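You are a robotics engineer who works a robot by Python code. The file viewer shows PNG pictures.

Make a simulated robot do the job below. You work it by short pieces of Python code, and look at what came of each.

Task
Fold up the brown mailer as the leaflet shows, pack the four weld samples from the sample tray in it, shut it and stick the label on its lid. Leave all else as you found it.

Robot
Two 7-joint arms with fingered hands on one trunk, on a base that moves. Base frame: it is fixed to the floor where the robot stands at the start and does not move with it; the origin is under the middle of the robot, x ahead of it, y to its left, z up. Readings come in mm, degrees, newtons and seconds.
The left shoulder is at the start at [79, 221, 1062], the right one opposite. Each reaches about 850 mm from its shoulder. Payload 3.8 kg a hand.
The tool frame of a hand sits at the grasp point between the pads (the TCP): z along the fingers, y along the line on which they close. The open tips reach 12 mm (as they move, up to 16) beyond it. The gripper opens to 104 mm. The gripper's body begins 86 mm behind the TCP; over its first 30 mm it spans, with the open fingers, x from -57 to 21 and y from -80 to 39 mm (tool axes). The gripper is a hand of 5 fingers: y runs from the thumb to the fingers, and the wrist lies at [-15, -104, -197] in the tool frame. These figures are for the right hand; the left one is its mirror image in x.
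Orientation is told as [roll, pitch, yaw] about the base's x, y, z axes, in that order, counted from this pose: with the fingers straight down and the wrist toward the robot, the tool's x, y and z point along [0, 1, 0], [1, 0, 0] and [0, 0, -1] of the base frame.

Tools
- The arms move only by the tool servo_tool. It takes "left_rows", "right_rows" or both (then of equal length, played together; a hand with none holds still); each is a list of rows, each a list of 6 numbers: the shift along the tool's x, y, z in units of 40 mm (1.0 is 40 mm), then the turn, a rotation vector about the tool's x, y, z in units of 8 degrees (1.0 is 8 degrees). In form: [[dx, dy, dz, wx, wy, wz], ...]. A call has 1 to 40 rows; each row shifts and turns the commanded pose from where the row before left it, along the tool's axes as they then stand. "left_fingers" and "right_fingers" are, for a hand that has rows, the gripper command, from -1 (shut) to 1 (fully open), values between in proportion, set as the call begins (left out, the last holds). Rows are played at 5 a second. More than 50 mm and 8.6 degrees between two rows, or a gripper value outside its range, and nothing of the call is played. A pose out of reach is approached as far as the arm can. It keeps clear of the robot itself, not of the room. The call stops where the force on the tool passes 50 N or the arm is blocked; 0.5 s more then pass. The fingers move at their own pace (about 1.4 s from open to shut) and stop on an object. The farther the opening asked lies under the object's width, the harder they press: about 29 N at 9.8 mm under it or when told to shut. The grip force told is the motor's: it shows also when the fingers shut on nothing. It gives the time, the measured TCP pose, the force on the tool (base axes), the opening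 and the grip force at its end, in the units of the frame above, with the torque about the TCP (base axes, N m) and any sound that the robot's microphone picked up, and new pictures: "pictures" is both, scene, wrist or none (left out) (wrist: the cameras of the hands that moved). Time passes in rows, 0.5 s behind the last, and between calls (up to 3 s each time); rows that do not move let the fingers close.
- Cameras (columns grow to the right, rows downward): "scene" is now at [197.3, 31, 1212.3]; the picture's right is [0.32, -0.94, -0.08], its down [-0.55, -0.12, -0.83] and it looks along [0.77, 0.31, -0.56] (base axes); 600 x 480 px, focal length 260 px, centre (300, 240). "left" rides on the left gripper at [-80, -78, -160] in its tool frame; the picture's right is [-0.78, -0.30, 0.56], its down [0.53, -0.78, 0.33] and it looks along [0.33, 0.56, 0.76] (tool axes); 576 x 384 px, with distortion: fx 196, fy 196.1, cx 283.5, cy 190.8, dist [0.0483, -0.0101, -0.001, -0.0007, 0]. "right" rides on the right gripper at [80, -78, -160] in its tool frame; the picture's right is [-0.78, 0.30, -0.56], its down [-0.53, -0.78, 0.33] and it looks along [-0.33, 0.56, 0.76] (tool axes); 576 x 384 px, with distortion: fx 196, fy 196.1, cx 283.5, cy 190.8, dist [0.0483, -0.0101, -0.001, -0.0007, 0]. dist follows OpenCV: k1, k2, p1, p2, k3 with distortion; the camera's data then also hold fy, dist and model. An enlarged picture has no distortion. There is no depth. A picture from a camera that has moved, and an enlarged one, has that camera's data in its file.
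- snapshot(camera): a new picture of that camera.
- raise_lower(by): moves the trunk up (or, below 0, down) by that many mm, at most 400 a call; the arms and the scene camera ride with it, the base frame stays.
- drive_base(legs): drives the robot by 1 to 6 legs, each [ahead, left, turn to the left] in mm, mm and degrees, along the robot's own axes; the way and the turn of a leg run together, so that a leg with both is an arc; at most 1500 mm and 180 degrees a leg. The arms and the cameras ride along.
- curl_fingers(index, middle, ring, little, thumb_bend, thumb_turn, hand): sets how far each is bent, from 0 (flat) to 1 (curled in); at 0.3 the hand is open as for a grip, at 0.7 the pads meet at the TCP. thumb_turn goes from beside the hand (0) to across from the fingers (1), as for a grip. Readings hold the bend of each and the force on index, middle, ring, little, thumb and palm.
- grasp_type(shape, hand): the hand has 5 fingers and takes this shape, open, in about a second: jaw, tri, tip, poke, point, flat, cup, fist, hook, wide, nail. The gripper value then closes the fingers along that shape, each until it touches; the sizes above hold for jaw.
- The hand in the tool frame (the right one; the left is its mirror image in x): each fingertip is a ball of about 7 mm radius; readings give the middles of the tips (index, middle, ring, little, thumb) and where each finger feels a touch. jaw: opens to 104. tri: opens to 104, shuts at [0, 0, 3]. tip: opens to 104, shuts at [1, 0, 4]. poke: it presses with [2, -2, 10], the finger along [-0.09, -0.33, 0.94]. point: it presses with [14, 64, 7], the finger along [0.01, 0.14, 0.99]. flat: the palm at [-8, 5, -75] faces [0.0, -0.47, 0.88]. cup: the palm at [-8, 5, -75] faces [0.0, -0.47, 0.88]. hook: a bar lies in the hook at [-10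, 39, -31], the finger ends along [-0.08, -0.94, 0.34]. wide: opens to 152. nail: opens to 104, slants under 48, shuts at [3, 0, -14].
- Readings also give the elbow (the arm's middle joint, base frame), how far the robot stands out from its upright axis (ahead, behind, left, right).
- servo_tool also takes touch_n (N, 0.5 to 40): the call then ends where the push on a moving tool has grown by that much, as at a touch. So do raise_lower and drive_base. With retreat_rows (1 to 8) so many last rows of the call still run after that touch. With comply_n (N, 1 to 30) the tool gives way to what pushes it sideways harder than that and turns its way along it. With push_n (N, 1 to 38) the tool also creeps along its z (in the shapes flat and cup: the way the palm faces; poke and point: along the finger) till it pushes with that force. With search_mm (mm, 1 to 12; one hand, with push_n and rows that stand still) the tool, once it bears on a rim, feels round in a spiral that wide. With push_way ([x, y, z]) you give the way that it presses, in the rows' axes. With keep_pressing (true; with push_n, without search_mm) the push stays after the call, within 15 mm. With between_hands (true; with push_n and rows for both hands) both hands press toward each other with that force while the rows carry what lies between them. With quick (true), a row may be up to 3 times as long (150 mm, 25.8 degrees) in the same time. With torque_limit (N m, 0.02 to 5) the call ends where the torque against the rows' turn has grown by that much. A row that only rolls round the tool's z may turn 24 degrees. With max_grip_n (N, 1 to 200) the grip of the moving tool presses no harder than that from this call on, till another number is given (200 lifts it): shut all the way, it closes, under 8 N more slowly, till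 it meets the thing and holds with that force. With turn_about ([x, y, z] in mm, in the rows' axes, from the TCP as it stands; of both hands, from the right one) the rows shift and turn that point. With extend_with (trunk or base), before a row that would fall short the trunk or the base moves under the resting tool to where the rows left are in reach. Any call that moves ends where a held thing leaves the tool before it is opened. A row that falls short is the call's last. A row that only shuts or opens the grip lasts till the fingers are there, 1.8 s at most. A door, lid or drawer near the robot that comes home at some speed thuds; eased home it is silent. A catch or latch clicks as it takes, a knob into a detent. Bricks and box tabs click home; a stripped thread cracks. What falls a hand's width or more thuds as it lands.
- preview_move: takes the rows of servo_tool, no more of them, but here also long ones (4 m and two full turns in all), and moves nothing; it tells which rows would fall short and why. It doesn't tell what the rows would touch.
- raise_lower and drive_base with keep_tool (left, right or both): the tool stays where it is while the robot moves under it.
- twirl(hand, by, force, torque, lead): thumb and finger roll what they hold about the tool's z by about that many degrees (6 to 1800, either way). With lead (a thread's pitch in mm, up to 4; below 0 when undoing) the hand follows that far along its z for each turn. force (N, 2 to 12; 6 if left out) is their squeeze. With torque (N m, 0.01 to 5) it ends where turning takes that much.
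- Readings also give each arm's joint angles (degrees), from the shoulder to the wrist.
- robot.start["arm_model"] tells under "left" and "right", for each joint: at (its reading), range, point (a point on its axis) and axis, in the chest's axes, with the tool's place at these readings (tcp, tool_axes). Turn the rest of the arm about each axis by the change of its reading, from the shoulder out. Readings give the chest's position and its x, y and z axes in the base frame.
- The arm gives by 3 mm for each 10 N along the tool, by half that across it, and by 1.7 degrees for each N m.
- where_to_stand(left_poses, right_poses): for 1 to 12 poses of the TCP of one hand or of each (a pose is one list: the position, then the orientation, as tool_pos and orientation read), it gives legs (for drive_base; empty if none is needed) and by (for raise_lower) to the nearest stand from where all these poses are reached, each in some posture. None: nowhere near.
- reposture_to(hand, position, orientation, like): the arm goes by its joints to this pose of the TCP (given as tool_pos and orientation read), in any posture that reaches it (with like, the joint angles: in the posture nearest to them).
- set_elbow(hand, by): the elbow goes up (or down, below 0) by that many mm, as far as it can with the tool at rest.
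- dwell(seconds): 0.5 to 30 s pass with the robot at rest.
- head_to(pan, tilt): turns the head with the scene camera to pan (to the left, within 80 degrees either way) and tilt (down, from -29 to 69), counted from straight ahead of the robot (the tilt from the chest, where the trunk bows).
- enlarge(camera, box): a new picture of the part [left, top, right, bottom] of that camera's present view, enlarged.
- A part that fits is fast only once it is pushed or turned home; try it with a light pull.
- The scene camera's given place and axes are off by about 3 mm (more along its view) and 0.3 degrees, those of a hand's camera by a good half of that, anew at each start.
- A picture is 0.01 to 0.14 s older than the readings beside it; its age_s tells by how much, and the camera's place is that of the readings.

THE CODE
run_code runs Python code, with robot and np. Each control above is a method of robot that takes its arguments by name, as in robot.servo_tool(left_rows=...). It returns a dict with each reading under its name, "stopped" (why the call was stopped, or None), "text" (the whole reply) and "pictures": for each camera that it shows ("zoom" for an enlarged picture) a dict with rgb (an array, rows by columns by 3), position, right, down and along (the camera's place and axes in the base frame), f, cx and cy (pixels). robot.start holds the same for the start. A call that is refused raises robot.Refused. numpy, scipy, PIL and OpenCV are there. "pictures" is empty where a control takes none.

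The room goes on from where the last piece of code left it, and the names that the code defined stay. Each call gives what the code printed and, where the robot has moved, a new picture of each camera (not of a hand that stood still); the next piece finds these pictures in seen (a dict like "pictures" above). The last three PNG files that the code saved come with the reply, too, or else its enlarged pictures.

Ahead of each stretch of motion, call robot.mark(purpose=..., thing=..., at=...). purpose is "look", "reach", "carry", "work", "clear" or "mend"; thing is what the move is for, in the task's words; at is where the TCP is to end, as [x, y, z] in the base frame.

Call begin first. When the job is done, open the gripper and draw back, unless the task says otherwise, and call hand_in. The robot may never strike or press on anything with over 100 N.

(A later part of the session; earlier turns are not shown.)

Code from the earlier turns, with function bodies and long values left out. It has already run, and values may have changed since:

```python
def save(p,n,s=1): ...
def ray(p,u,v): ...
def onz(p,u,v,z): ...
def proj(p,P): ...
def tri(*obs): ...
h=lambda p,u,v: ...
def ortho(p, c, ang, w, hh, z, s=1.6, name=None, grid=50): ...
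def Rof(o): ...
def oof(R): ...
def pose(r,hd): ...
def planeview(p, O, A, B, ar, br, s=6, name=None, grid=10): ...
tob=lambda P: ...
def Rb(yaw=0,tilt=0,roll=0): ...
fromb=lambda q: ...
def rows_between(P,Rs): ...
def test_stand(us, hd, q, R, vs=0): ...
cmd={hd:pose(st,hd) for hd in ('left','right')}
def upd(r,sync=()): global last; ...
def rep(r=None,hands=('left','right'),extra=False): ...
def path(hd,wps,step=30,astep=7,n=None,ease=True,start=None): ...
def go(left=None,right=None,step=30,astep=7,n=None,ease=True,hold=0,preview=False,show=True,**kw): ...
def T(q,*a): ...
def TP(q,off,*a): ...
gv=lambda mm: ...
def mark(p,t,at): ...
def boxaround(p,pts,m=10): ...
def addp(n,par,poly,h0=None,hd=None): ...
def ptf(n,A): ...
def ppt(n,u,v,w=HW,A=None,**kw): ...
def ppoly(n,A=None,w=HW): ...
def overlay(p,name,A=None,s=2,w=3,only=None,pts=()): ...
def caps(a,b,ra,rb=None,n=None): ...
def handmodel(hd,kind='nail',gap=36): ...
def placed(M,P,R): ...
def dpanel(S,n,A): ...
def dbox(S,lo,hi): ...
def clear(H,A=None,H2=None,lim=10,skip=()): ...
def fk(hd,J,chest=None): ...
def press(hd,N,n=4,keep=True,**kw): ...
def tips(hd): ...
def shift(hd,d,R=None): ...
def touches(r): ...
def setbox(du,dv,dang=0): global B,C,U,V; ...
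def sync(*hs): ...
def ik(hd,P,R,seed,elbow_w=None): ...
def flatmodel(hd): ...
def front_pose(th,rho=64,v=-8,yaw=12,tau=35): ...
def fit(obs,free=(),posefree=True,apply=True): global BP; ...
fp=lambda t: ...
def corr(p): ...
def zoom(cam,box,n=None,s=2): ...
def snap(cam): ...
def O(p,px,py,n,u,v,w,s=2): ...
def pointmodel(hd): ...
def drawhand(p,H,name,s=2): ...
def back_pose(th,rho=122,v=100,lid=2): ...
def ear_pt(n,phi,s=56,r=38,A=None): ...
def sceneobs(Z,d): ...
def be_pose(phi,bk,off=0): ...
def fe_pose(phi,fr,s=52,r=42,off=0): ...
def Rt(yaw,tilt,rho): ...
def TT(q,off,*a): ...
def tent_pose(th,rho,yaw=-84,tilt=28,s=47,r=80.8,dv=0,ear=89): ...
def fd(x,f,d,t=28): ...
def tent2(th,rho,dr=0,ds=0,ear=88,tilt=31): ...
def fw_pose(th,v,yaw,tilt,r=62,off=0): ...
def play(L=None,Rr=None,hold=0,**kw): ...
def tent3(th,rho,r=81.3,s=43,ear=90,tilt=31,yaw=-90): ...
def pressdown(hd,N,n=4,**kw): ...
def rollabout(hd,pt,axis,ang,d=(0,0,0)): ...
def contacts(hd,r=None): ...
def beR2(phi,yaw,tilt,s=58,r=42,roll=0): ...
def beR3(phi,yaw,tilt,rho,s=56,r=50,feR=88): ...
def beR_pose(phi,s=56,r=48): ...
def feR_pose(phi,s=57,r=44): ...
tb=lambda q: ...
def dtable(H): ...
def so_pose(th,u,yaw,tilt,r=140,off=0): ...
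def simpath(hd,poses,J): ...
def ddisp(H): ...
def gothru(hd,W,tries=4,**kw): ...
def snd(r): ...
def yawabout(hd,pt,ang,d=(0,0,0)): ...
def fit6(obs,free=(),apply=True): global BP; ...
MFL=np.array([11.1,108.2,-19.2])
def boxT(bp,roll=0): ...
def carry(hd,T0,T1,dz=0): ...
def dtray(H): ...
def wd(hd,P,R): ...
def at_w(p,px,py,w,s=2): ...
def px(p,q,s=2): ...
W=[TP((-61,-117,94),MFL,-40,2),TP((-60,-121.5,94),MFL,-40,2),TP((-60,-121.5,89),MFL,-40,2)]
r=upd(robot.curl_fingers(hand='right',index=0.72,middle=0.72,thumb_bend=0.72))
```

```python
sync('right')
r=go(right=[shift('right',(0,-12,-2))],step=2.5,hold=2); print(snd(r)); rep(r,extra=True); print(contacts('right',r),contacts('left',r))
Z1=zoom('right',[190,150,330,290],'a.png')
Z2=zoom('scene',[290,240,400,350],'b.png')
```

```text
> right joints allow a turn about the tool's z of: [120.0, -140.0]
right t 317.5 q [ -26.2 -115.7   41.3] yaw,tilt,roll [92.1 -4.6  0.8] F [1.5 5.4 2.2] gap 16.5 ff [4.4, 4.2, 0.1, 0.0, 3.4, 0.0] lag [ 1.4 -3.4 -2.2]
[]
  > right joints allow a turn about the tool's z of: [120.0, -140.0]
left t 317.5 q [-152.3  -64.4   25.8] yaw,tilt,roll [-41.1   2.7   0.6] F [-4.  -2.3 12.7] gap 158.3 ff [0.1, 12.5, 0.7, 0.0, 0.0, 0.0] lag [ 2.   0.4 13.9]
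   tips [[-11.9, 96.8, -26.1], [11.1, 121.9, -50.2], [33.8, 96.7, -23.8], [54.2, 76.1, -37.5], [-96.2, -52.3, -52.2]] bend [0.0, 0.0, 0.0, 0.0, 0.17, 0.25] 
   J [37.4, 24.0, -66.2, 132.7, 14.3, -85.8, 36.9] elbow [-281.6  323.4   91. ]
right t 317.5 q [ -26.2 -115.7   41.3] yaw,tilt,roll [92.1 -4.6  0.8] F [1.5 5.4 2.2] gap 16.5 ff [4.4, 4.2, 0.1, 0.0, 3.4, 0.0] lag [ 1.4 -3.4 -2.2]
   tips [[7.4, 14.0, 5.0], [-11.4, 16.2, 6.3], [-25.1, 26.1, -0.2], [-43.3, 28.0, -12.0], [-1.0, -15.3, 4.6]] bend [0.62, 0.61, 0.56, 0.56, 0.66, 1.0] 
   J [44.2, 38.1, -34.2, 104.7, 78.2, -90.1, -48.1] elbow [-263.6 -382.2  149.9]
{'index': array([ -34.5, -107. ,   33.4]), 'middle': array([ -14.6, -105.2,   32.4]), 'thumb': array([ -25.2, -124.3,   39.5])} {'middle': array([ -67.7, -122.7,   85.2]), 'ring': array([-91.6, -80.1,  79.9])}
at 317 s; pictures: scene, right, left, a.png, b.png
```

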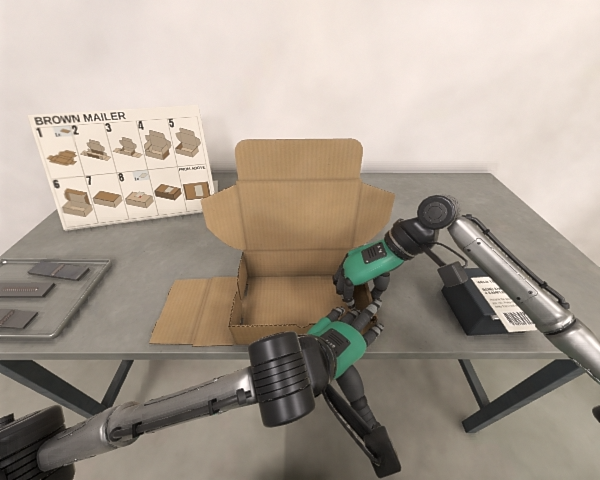

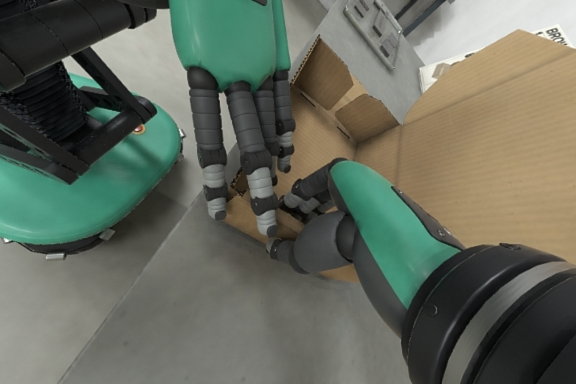

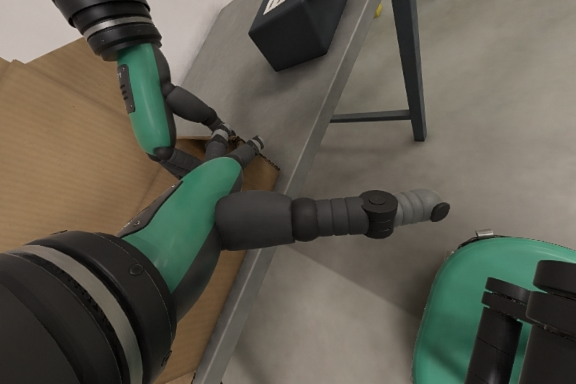

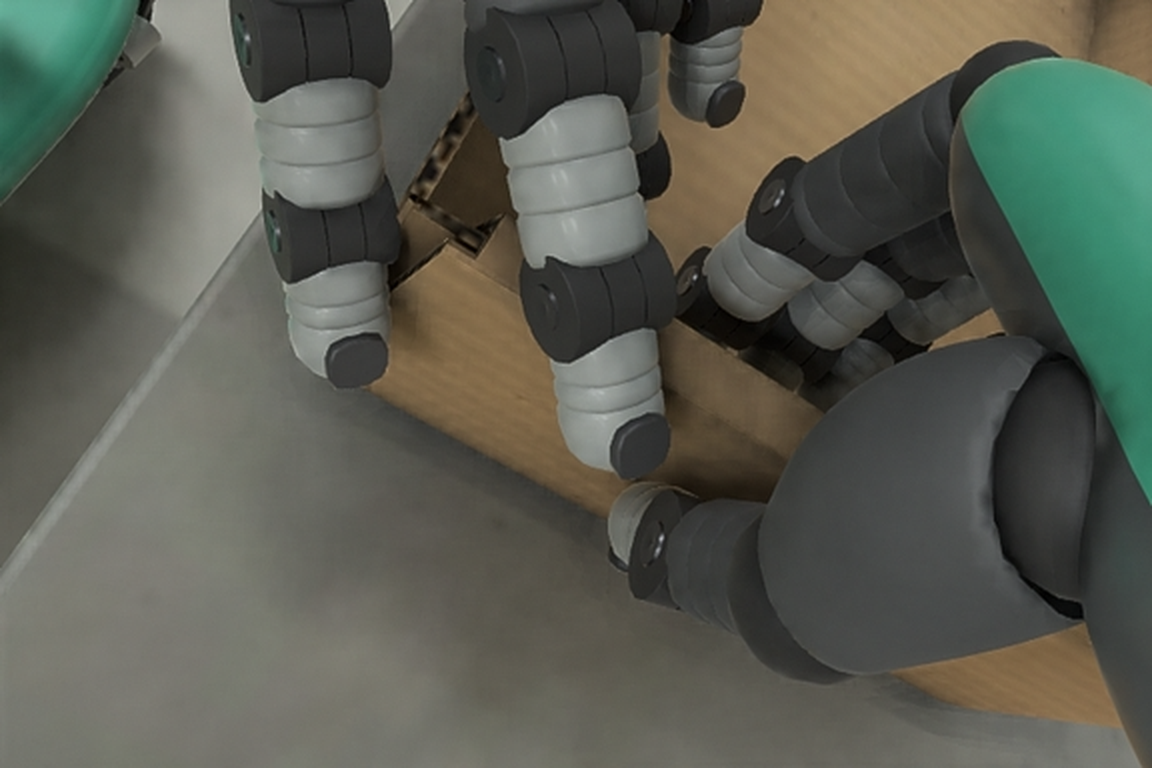

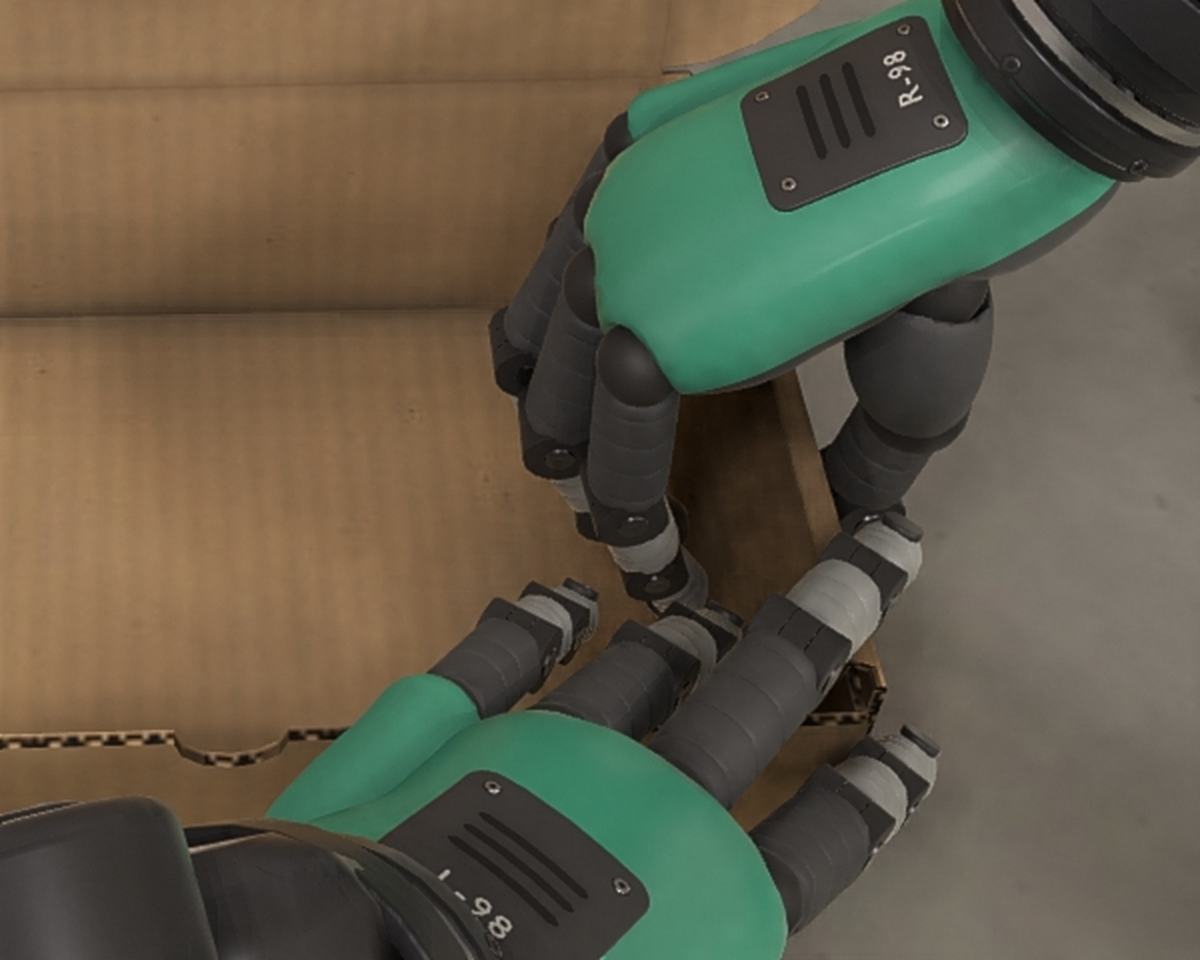

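```python
r=go(right=[shift('right',(0,-1.5,0))],n=2,max_grip_n=30); print(snd(r)); print(contacts('right',r))
r=upd(robot.curl_fingers(hand='right',index=0.76,middle=0.76,thumb_bend=0.76)); rep(r,extra=True); print(snd(r)); print(contacts('right',r),contacts('left',r))
Z1=zoom('right',[190,150,330,290],'a.png')
Z2=zoom('scene',[290,240,400,350],'b.png')
```

```text
> right joints allow a turn about the tool's z of: [120.0, -140.0]
right t 318.4 q [ -26.1 -116.    41.3] yaw,tilt,roll [92.1 -4.6  0.8] F [1.2 5.1 2.3] gap 16.2 ff [4.6, 4.3, 0.0, 0.1, 2.9, 0.1] lag [ 1.3 -4.7 -2.2]
[]
{'index': array([ -34. , -107.2,   34.5]), 'middle': array([ -15. , -105.3,   32.7]), 'thumb': array([ -25.7, -125.3,   38.3])}
left t 319.7 q [-151.8  -62.9   24.4] yaw,tilt,roll [-41.    2.3   0.5] F [-2.  -2.9 12.9] gap 157.7 ff [0.2, 11.8, 0.9, 0.0, 0.0, 0.1] lag [ 1.5 -1.1 15.3]
   tips [[-12.1, 95.9, -24.0], [10.6, 123.2, -51.1], [30.9, 97.1, -24.2], [54.2, 76.1, -37.5], [-96.2, -52.3, -52.2]] bend [0.0, 0.0, 0.0, 0.0, 0.17, 0.25] 
   J [37.5, 23.9, -66.1, 132.5, 14.5, -86.1, 37.0] elbow [-281.6  323.4   91. ]
right t 319.7 q [ -24.8 -118.7   40.7] yaw,tilt,roll [92.2 -4.7  1. ] F [0.8 2.6 1.1] gap 11.6 ff [8.7, 7.0, 0.1, 0.0, 13.4, 0.0] lag [-0.  -1.9 -1.6]
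   tips [[6.1, 14.5, 5.7], [-11.7, 14.0, 6.7], [-25.9, 26.0, -0.1], [-43.3, 28.0, -12.0], [-0.8, -12.2, 4.6]] bend [0.64, 0.63, 0.56, 0.56, 0.69, 1.0] 
   J [44.2, 38.3, -34.2, 104.6, 78.3, -90.3, -48.3] elbow [-264.1 -382.8  146.6]
[]
{'index': array([ -31. , -110.1,   34.1]), 'middle': array([ -13.2, -108.7,   32.9]), 'thumb': array([ -24.8, -126.6,   38.3])} {'middle': array([ -67.8, -121.8,   83.8]), 'ring': array([-91.3, -78.4,  79.1])}
at 320 s; pictures: scene, right, a.png, b.png
```

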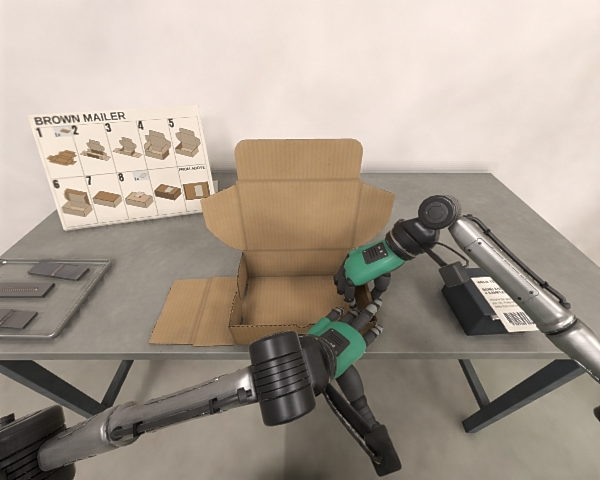

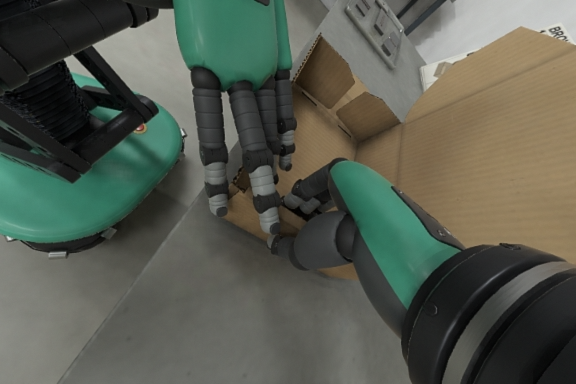

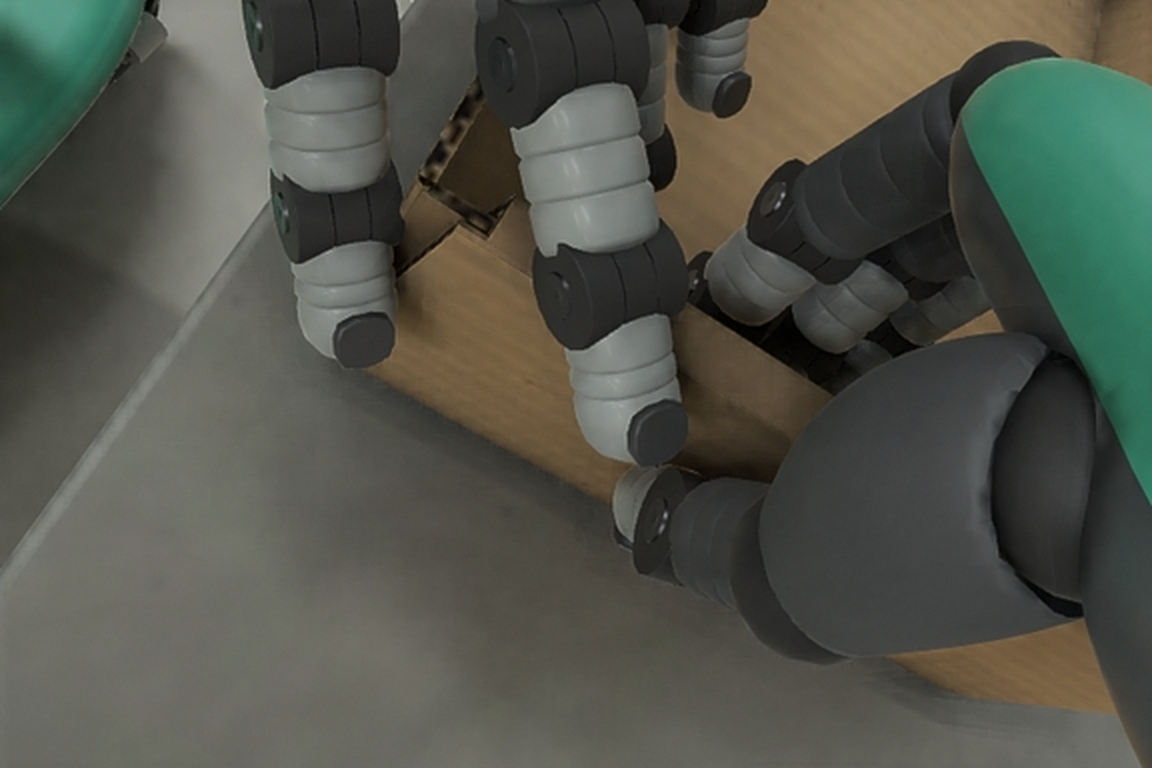

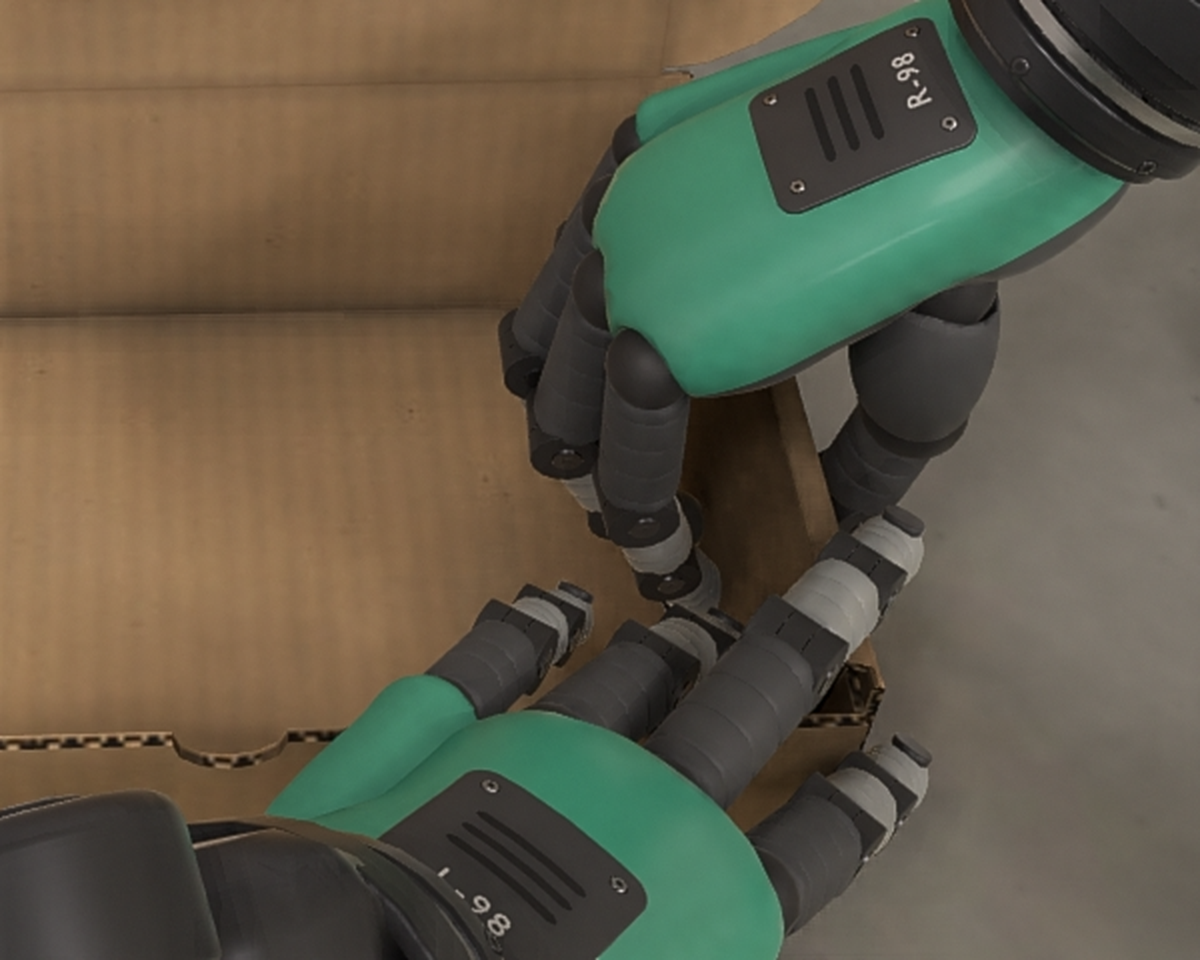

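```python
r=upd(robot.curl_fingers(hand='right',index=0.84,middle=0.84,thumb_bend=0.82)); rep(r,extra=True); print(snd(r)); print(contacts('right',r),contacts('left',r))
print(r['text'])
Z1=zoom('right',[190,150,330,290],'a.png')
Z2=zoom('scene',[290,240,400,350],'b.png')
```

```text
left t 321.0 q [-151.5  -63.3   24.5] yaw,tilt,roll [-40.9   2.3   0.4] F [-2.1 -1.9 13.3] gap 154.5 ff [1.1, 11.1, 0.5, 0.0, 0.0, 0.0] lag [ 1.3 -0.7 15.2]
   tips [[-11.0, 91.0, -19.3], [10.7, 123.8, -51.5], [30.6, 104.0, -33.6], [54.2, 76.1, -37.5], [-96.2, -52.3, -52.2]] bend [0.06, 0.0, 0.0, 0.0, 0.17, 0.25] 
   J [37.4, 23.9, -66.1, 132.6, 14.4, -86.0, 37.0] elbow [-281.6  323.4   91. ]
right t 321.0 q [ -25.2 -120.7   39.6] yaw,tilt,roll [92.1 -4.8  1. ] F [ 2.4  0.3 -0.2] gap 9.2 ff [8.6, 7.7, 0.1, 0.0, 17.3, 0.0] lag [ 0.3  0.1 -0.5]
   tips [[6.1, 13.1, 5.0], [-10.1, 13.4, 5.6], [-25.3, 26.5, 0.1], [-43.3, 28.0, -12.0], [0.1, -9.6, 3.3]] bend [0.64, 0.65, 0.56, 0.56, 0.68, 1.0] 
   J [44.2, 38.3, -34.2, 104.5, 78.2, -90.3, -48.5] elbow [-264.1 -382.8  146.6]
[]
{'index': array([ -31.8, -112.1,   33. ]), 'middle': array([ -15.6, -112.1,   33.2]), 'thumb': array([ -24.4, -125.3,   36.8])} {'index': array([ -85.9, -127.5,   47. ]), 'middle': array([ -66.7, -120.5,   84.6]), 'ring': array([-91.6, -79.2,  79.2])}
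t: 321.0
left_tool_pos: [454.1, 231.3, 824.3]
left_orientation: [0.4, -2.3, -30.1]
left_ft_force: [-1.7, -2.3, 13.3]
left_mean force: [-1.74, -2.73, 13.72]
left_still pressing with: 20
left_wrist_torque: [-0.36, -1.28, -0.38]
left_finger_gap: 154.5
left_gripper_force: 6.8
left_shape: fingers
left_bend: [0.06, 0.0, 0.0, 0.0, 0.17, 0.25]
left_finger forces: [1.1, 11.1, 0.5, 0.0, 0.0, 0.0]
left_fingertips: [[-11.0, 91.0, -19.3], [10.7, 123.8, -51.5], [30.6, 104.0, -33.6], [54.2, 76.1, -37.5], [-96.2, -52.3, -52.2]]
left_touch: [[-5.4, 92.5, -18.8], [12.7, 103.9, -55.9], [27.6, 57.9, -52.2], -, -]
left_joint angles: [37.4, 23.9, -66.1, 132.6, 14.4, -86.0, 37.0]
left_elbow: [253.9, 586.8, 890.8]
right_tool_pos: [589.0, 198.6, 839.4]
right_orientation: [1.0, 4.8, 102.9]
right_ft_force: [2.3, 0.7, -0.2]
right_mean force: [1.62, 0.54, -0.01]
right_wrist_torque: [0.02, 0.05, 0.04]
right_finger_gap: 9.2
right_gripper_force: 16.8
right_shape: fingers
right_bend: [0.64, 0.65, 0.56, 0.56, 0.68, 1.0]
right_finger forces: [8.6, 7.7, 0.1, 0.0, 17.3, 0.0]
right_fingertips: [[6.1, 13.1, 5.0], [-10.1, 13.4, 5.6], [-25.3, 26.5, 0.1], [-43.3, 28.0, -12.0], [0.1, -9.6, 3.3]]
right_touch: [[6.2, 9.4, 5.9], [-10.0, 8.8, 5.5], -, -, [-0.6, -4.4, 3.2]]
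right_joint angles: [44.2, 38.3, -34.2, 104.5, 78.2, -90.3, -48.5]
right_elbow: [403.4, -103.6, 946.4]
trunk travel left (down, up): [-210.0, 246.0]
robot x, y, heading: [122.7, 235.5, 11.0]
stands out: [526.0, 351.0, 386.0, 469.0]
chest position: [136.6, 238.7, 1137.7]
chest axes: [[0.969, 0.1895, -0.1584], [-0.1919, 0.9814, 0.0002], [0.1555, 0.0302, 0.9874]]
head pan, tilt: [0.1, 33.0]
at 321 s; pictures: scene, left, a.png, b.png
```

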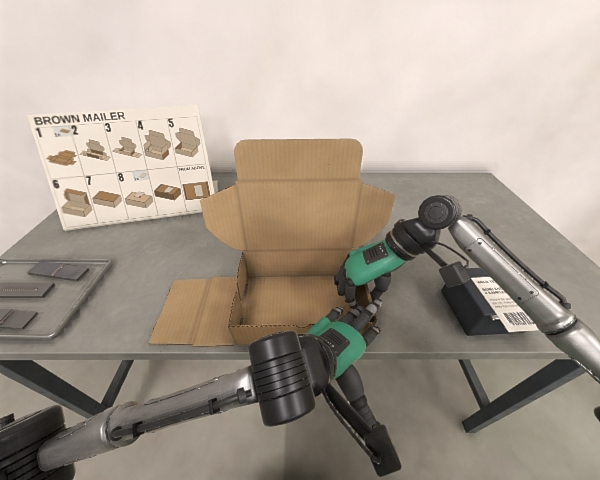

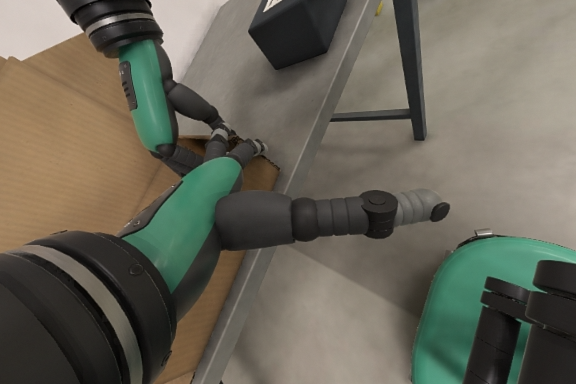

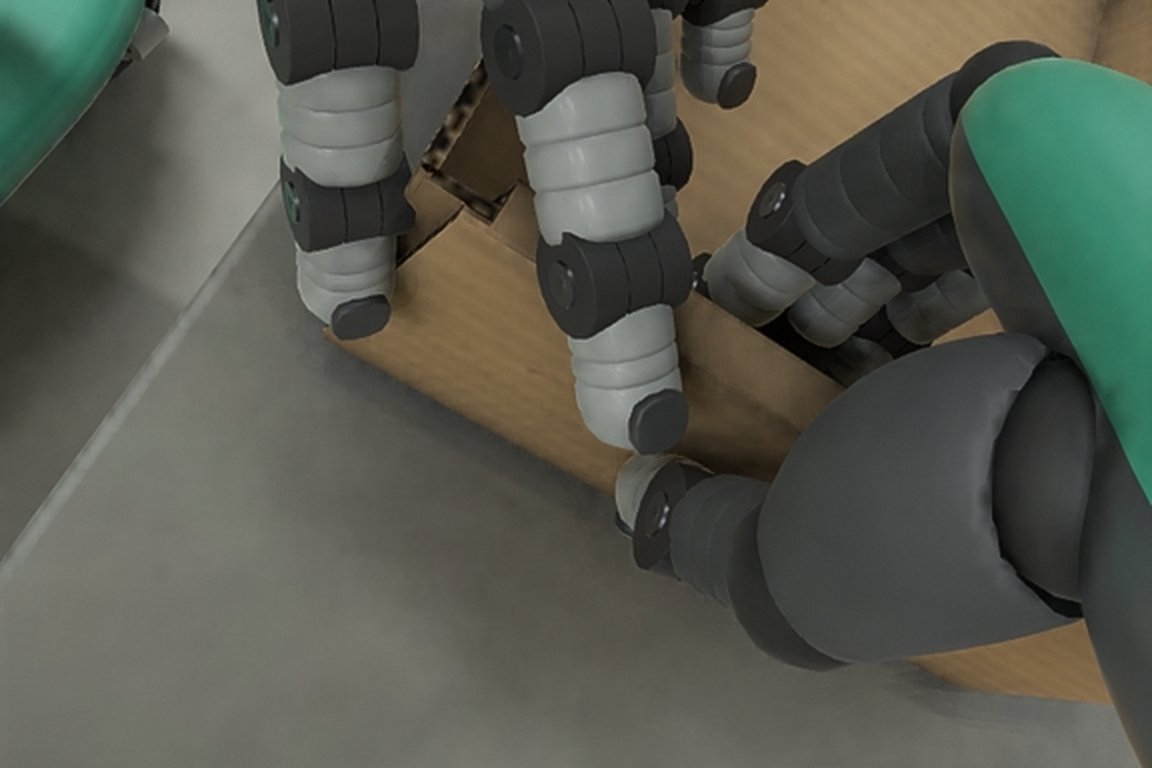

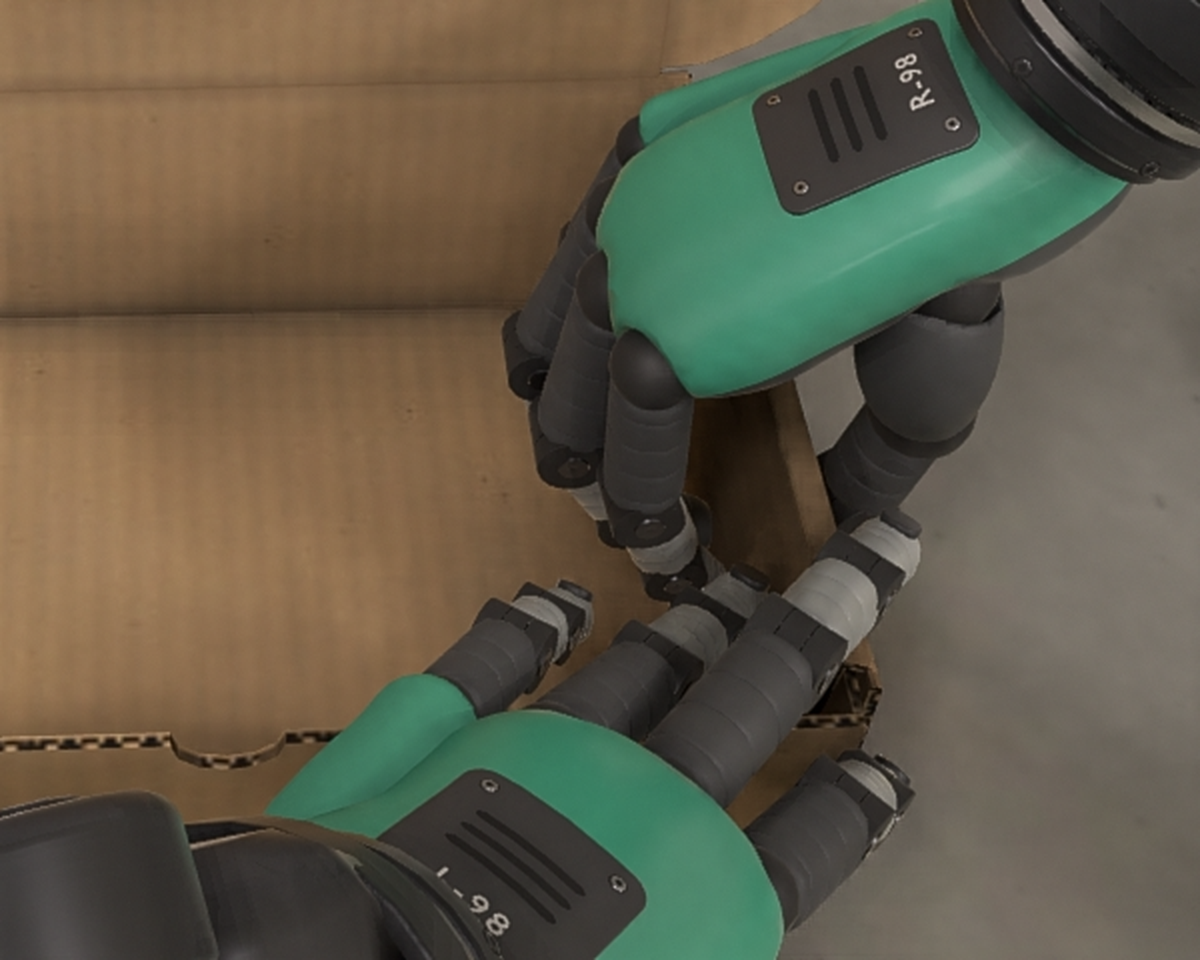

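```python
sync('left')
r=go(left=[shift('left',(0,0,24))],step=6,hold=2); print(snd(r)); rep(r,extra=True); print(contacts('right',r),contacts('left',r))
Z1=zoom('right',[190,150,330,290],'a.png')
Z2=zoom('scene',[290,240,400,350],'b.png')
```

```text
> left joints allow a turn about the tool's z of: [230.0, -40.0]
left t 322.9 q [-149.3  -63.7   46. ] yaw,tilt,roll [-40.6   1.5   0.4] F [ 3.4 -6.9 13.7] gap 157.8 ff [0.0, 14.3, 0.1, 0.0, 0.0, 0.0] lag [-2.3  0.4  2.5]
[]
  > left joints allow a turn about the tool's z of: [230.0, -40.0]
left t 322.9 q [-149.3  -63.7   46. ] yaw,tilt,roll [-40.6   1.5   0.4] F [ 3.4 -6.9 13.7] gap 157.8 ff [0.0, 14.3, 0.1, 0.0, 0.0, 0.0] lag [-2.3  0.4  2.5]
   tips [[-12.2, 97.1, -25.0], [9.9, 113.0, -29.1], [32.7, 98.2, -24.8], [54.2, 76.1, -37.5], [-96.2, -52.3, -52.2]] bend [0.0, 0.0, 0.0, 0.0, 0.17, 0.25] 
   J [39.5, 21.6, -63.9, 133.4, 17.6, -90.7, 36.8] elbow [-269.1  307.9   96.6]
right t 322.9 q [ -25.5 -120.1   39.5] yaw,tilt,roll [92.1 -4.7  1. ] F [-2.3  2.3  1.3] gap 6.8 ff [9.0, 7.7, 0.0, 0.1, 14.5, 0.0] lag [ 0.6 -0.5 -0.4]
   tips [[6.1, 13.1, 5.0], [-10.1, 12.4, 4.0], [-25.3, 26.5, 0.1], [-43.3, 28.0, -12.0], [2.2, -7.8, 2.0]] bend [0.64, 0.66, 0.56, 0.56, 0.65, 1.0] 
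   J [44.1, 38.3, -34.2, 104.6, 78.3, -90.2, -48.4] elbow [-264.1 -382.8  146.6]
{'index': array([ -32. , -111.8,   33.8]), 'middle': array([ -15.4, -112.1,   33.7]), 'thumb': array([ -25.9, -122.9,   37.6])} {'middle': array([ -69.9, -118.6,   81.6])}
at 323 s; pictures: scene, left, a.png, b.png
```

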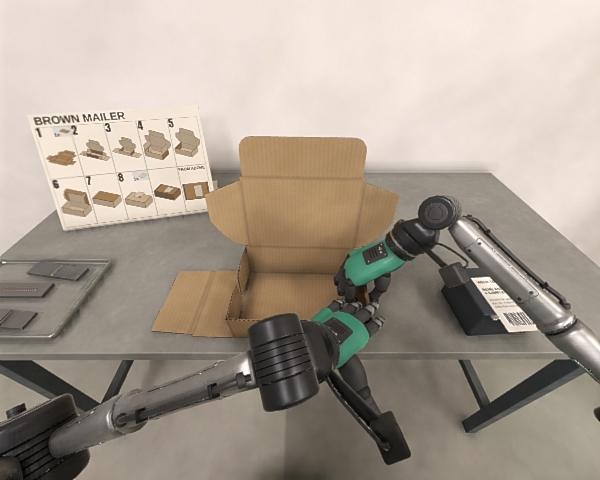

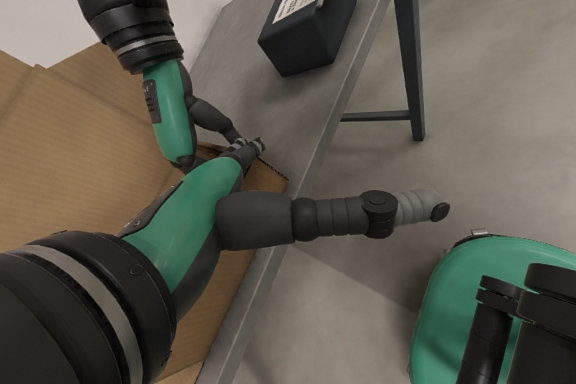

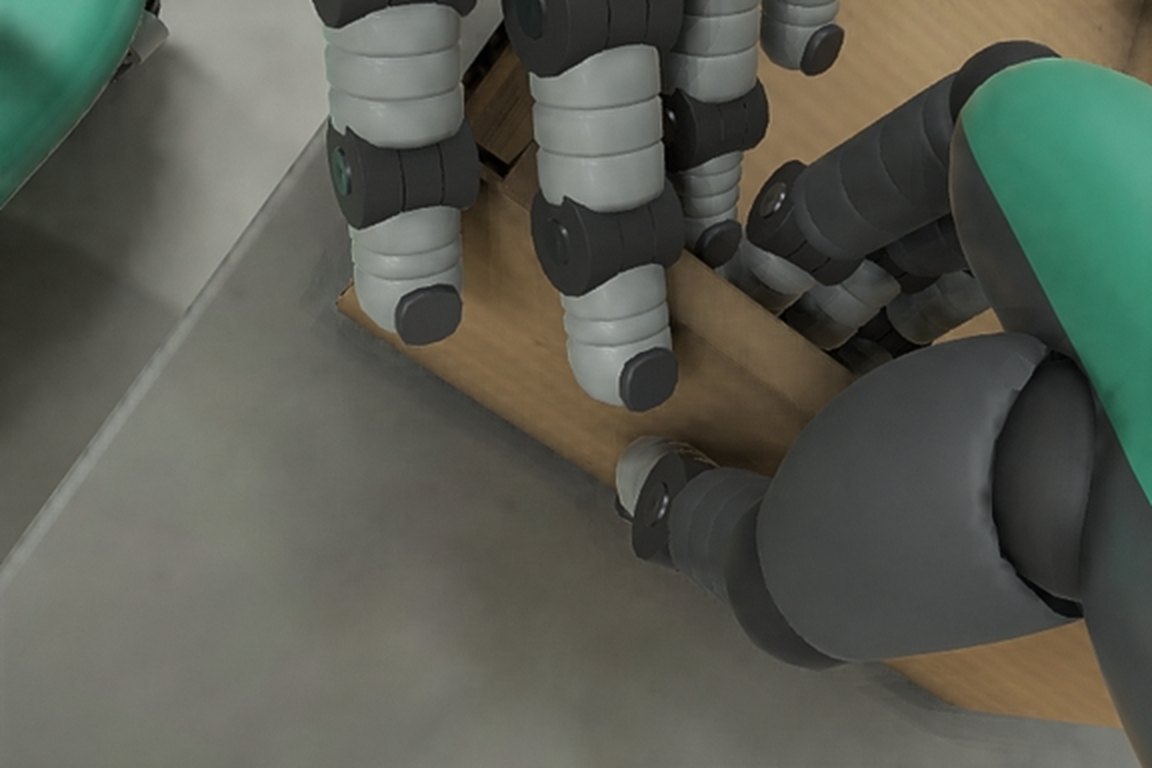

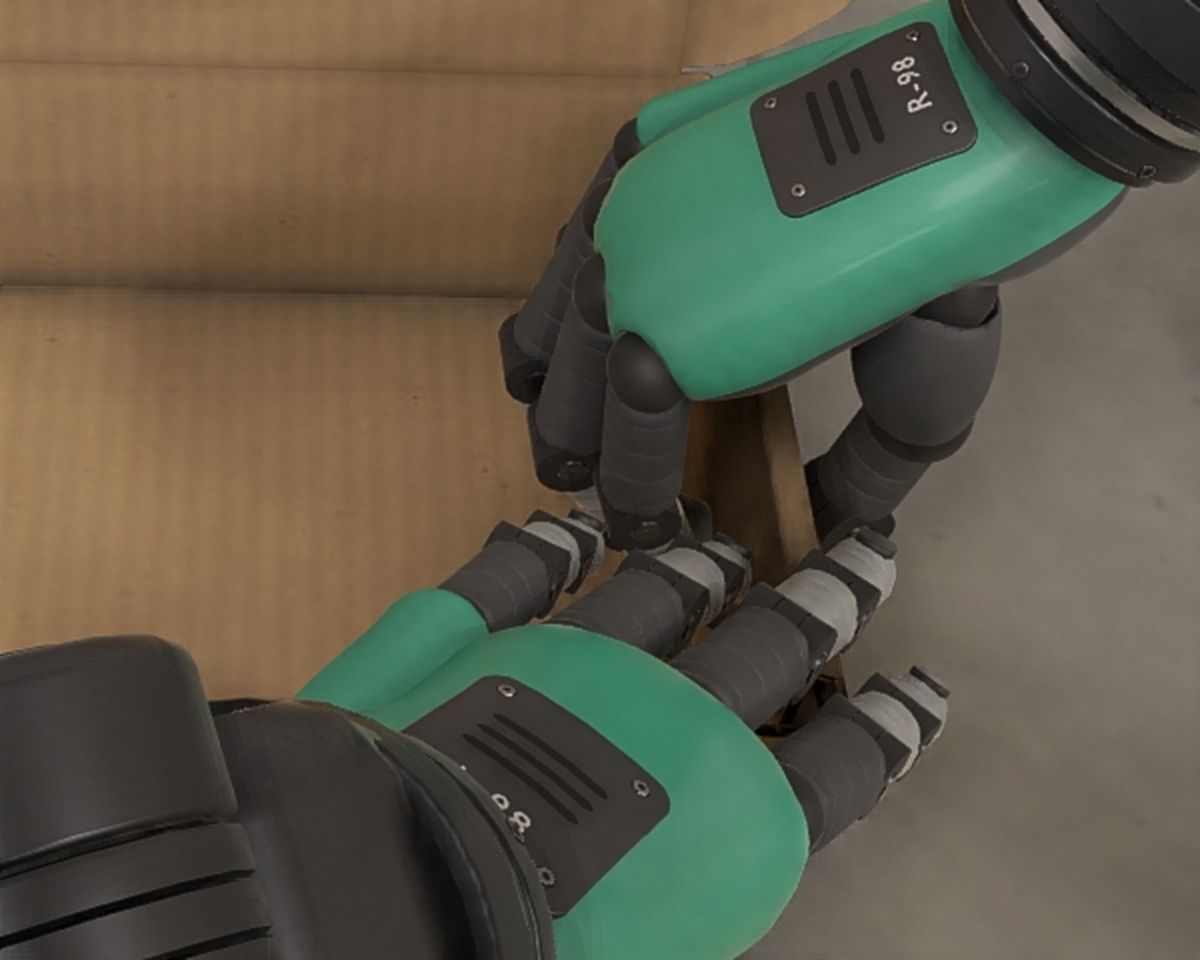

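```python
print(r['text']); print([k for k in r.keys()])
Z1=zoom('right',[230,170,290,230],'a.png')
Z2=zoom('scene',[340,270,380,310],'b.png')
Z3=zoom('left',[220,110,310,200],'c.png')
```

```text
t: 322.9
left_tool_pos: [456.4, 231.3, 845.8]
left_orientation: [0.4, -1.5, -29.8]
left_ft_force: [4.6, -6.1, 13.7]
left_mean force: [2.45, -3.67, 8.24]
left_wrist_torque: [-0.31, -1.0, -0.28]
left_finger_gap: 157.8
left_gripper_force: 7.1
left_shape: fingers
left_bend: [0.0, 0.0, 0.0, 0.0, 0.17, 0.25]
left_finger forces: [0.0, 14.3, 0.1, 0.0, 0.0, 0.0]
left_fingertips: [[-12.2, 97.1, -25.0], [9.9, 113.0, -29.1], [32.7, 98.2, -24.8], [54.2, 76.1, -37.5], [-96.2, -52.3, -52.2]]
left_touch: [-, [10.2, 96.9, -33.0], -, -, -]
left_joint angles: [39.5, 21.6, -63.9, 133.4, 17.6, -90.7, 36.8]
left_elbow: [269.1, 573.9, 896.4]
right_tool_pos: [588.6, 199.1, 839.3]
right_orientation: [1.0, 4.7, 102.9]
right_ft_force: [-2.7, 1.8, 1.3]
right_mean force: [-1.58, 2.01, 0.2]
right_wrist_torque: [0.07, 0.03, 0.02]
right_finger_gap: 6.8
right_gripper_force: 15.7
right_shape: fingers
right_bend: [0.64, 0.66, 0.56, 0.56, 0.65, 1.0]
right_finger forces: [9.0, 7.7, 0.0, 0.1, 14.5, 0.0]
right_fingertips: [[6.1, 13.1, 5.0], [-10.1, 12.4, 4.0], [-25.3, 26.5, 0.1], [-43.3, 28.0, -12.0], [2.2, -7.8, 2.0]]
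right_touch: [[6.1, 9.0, 5.1], [-10.4, 8.1, 5.0], -, -, [0.5, -2.6, 2.1]]
right_joint angles: [44.1, 38.3, -34.2, 104.6, 78.3, -90.2, -48.4]
right_elbow: [403.4, -103.6, 946.4]
left joints allow a turn about the tool's z of: [230.0, -40.0]
trunk travel left (down, up): [-210.0, 246.0]
robot x, y, heading: [122.8, 235.4, 11.0]
stands out: [526.0, 351.0, 377.0, 469.0]
chest position: [137.0, 238.6, 1137.8]
chest axes: [[0.969, 0.1894, -0.1587], [-0.1918, 0.9814, 0.0003], [0.1558, 0.0301, 0.9873]]
head pan, tilt: [0.1, 33.0]
['stopped', 'text', 't', 'left_tool_pos', 'left_orientation', 'left_ft_force', 'left_mean force', 'left_wrist_torque', 'left_finger_gap', 'left_gripper_force', 'left_shape', 'left_bend', 'left_finger forces', 'left_fingertips', 'left_touch', 'left_joint angles', 'left_elbow', 'right_tool_pos', 'right_orientation', 'right_ft_force', 'right_mean force', 'right_wrist_torque', 'right_finger_gap', 'right_gripper_force', 'right_shape', 'right_bend', 'right_finger forces', 'right_fingertips', 'right_touch', 'right_joint angles', 'right_elbow', "left joints allow a turn about the tool's z of", 'trunk travel left (down, up)', 'robot x, y, heading', 'stands out', 'chest position', 'chest axes', 'head pan, tilt', 'pictures']
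at 323 s; pictures: a.png, b.png, c.png
```

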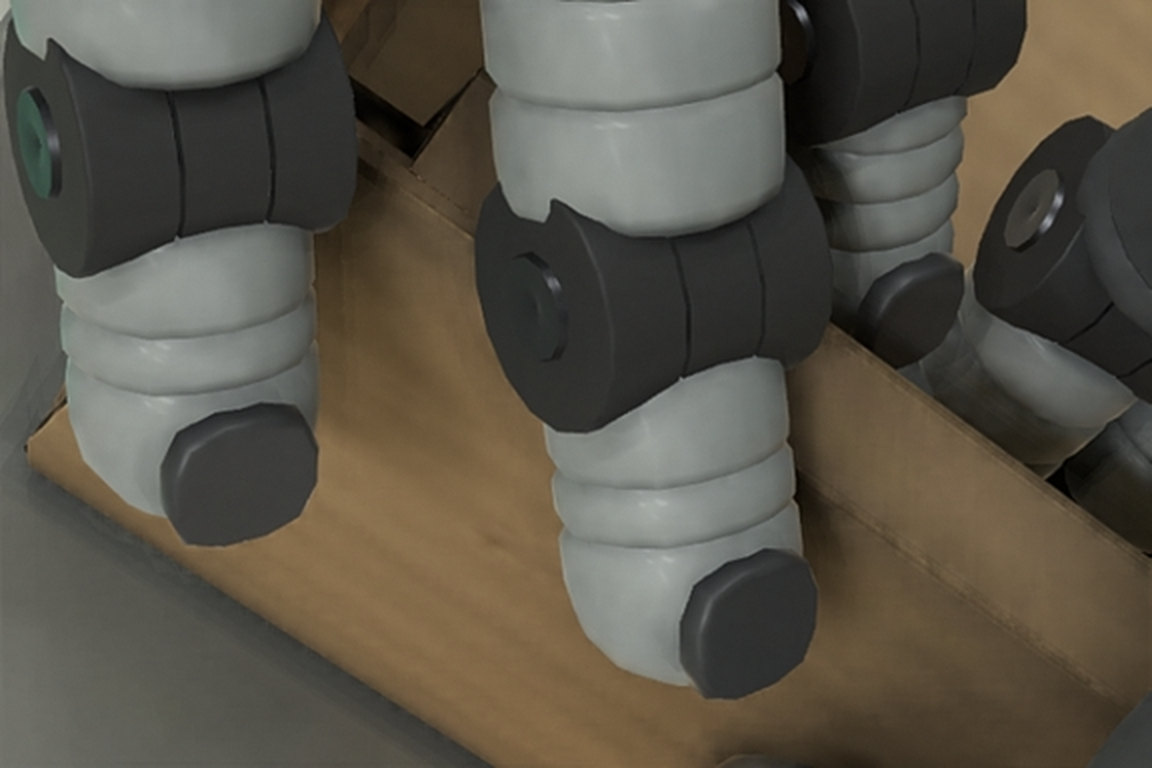

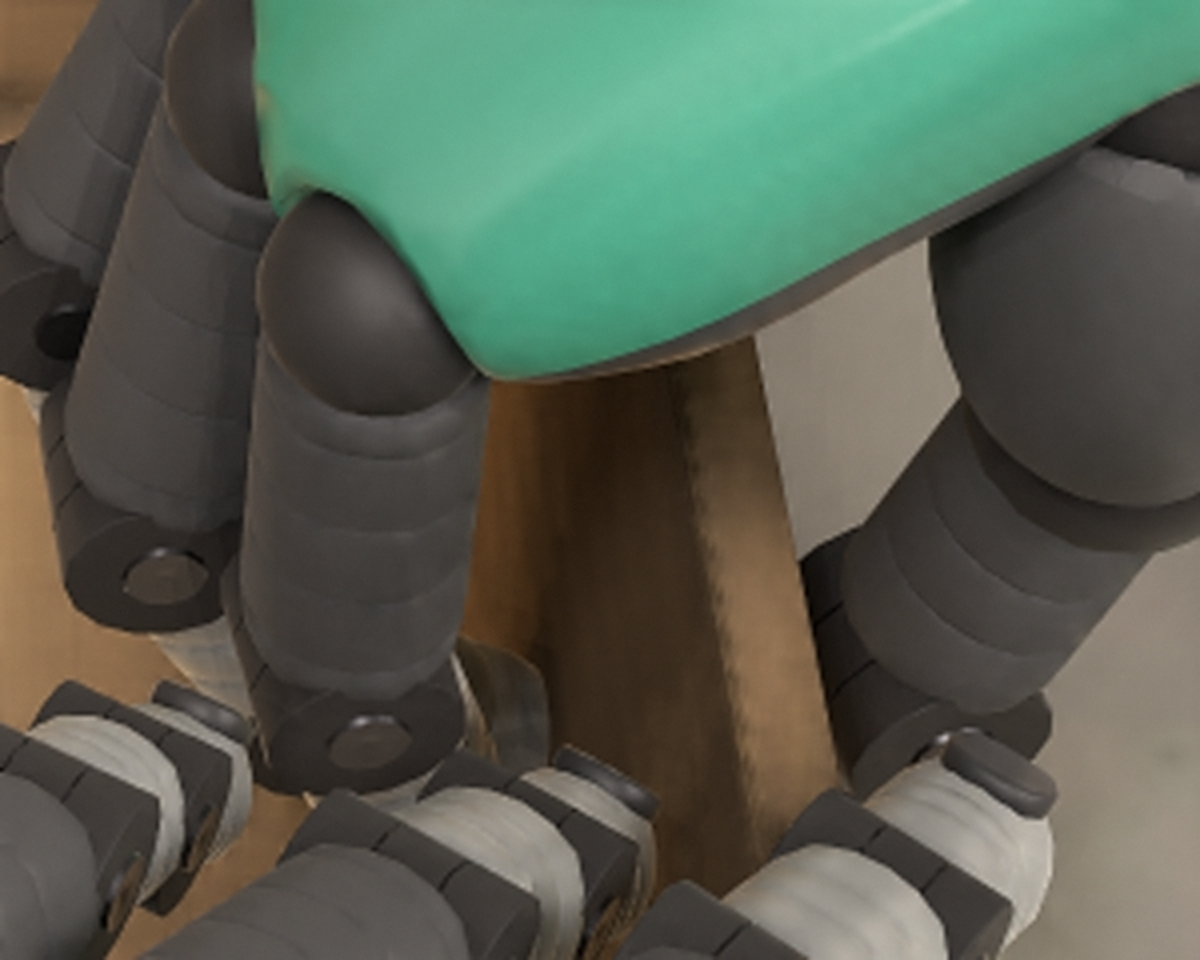

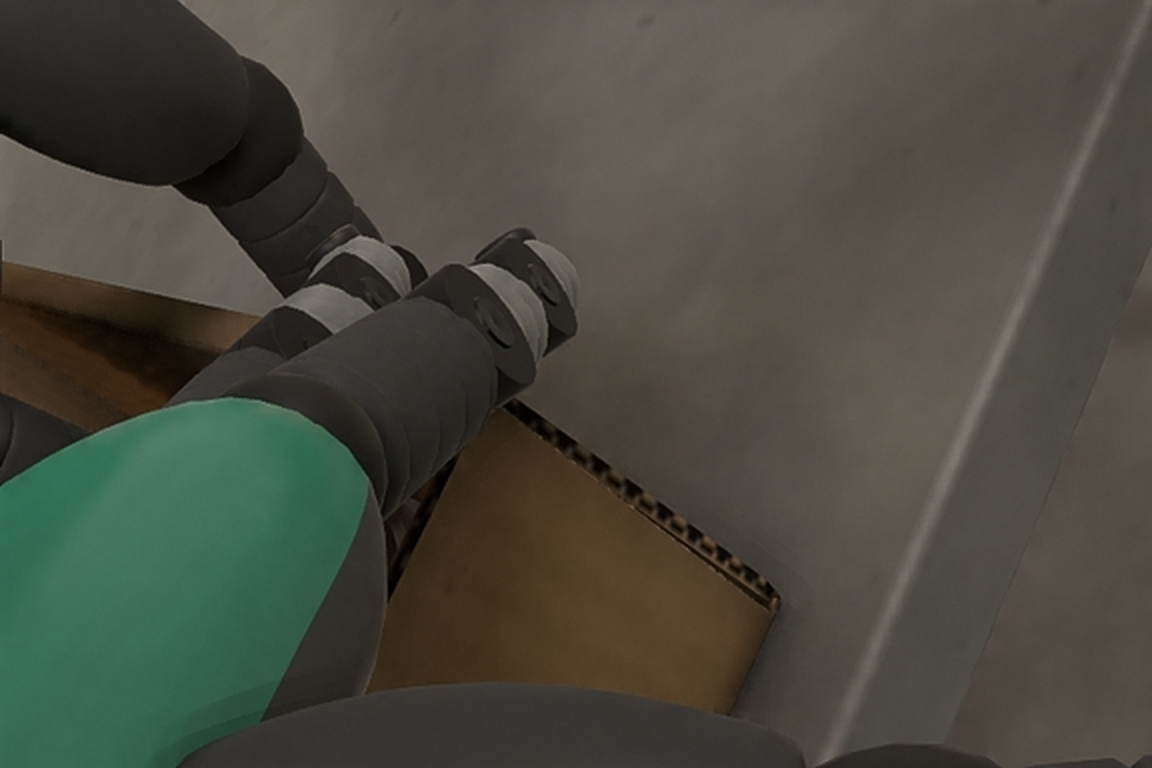

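```python
r=go(left=[shift('left',(2,-4,-1))],step=1.5,hold=3); print(snd(r)); rep(r,extra=True); print(contacts('right',r),contacts('left',r))
Z1=zoom('right',[190,150,330,290],'a.png')
Z2=zoom('scene',[290,240,400,350],'b.png')
```

```text
> left joints allow a turn about the tool's z of: [230.0, -40.0]
left t 325.0 q [-147.3  -67.2   45.8] yaw,tilt,roll [-40.4   1.7   0.3] F [ 0.4 -3.4 11.7] gap 159.1 ff [0.0, 11.2, 1.1, 0.0, 0.0, 0.0] lag [-2.3 -0.1  1.7]
[]
  > left joints allow a turn about the tool's z of: [230.0, -40.0]
left t 325.0 q [-147.3  -67.2   45.8] yaw,tilt,roll [-40.4   1.7   0.3] F [ 0.4 -3.4 11.7] gap 159.1 ff [0.0, 11.2, 1.1, 0.0, 0.0, 0.0] lag [-2.3 -0.1  1.7]
   tips [[-11.9, 98.2, -25.7], [10.8, 110.2, -24.5], [32.6, 96.1, -21.5], [54.2, 76.1, -37.5], [-96.2, -52.3, -52.2]] bend [0.0, 0.0, 0.02, 0.0, 0.17, 0.25] 
   J [39.5, 21.1, -64.2, 132.7, 16.9, -90.4, 37.0] elbow [-270.9  305.8   94.4]
right t 325.0 q [ -25.1 -119.8   39.9] yaw,tilt,roll [92.1 -4.7  1. ] F [-0.6  1.5  0.2] gap 6.7 ff [9.0, 7.4, 0.1, 0.1, 14.3, 0.0] lag [ 0.3 -0.8 -0.8]
   tips [[6.1, 13.1, 5.0], [-10.1, 12.4, 4.0], [-25.3, 26.5, 0.1], [-43.3, 28.0, -12.0], [2.2, -7.8, 2.0]] bend [0.64, 0.66, 0.56, 0.56, 0.65, 1.0] 
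   J [44.1, 38.3, -34.2, 104.5, 78.2, -90.2, -48.4] elbow [-264.1 -382.8  146.6]
{'index': array([ -31.9, -112. ,   34.2]), 'middle': array([ -15.9, -112.4,   34. ]), 'thumb': array([ -26.4, -122.9,   38.2])} {'middle': array([ -66.2, -119.5,   82. ]), 'ring': array([ -51.2, -112.6,   68.8])}
at 325 s; pictures: scene, left, a.png, b.png
```

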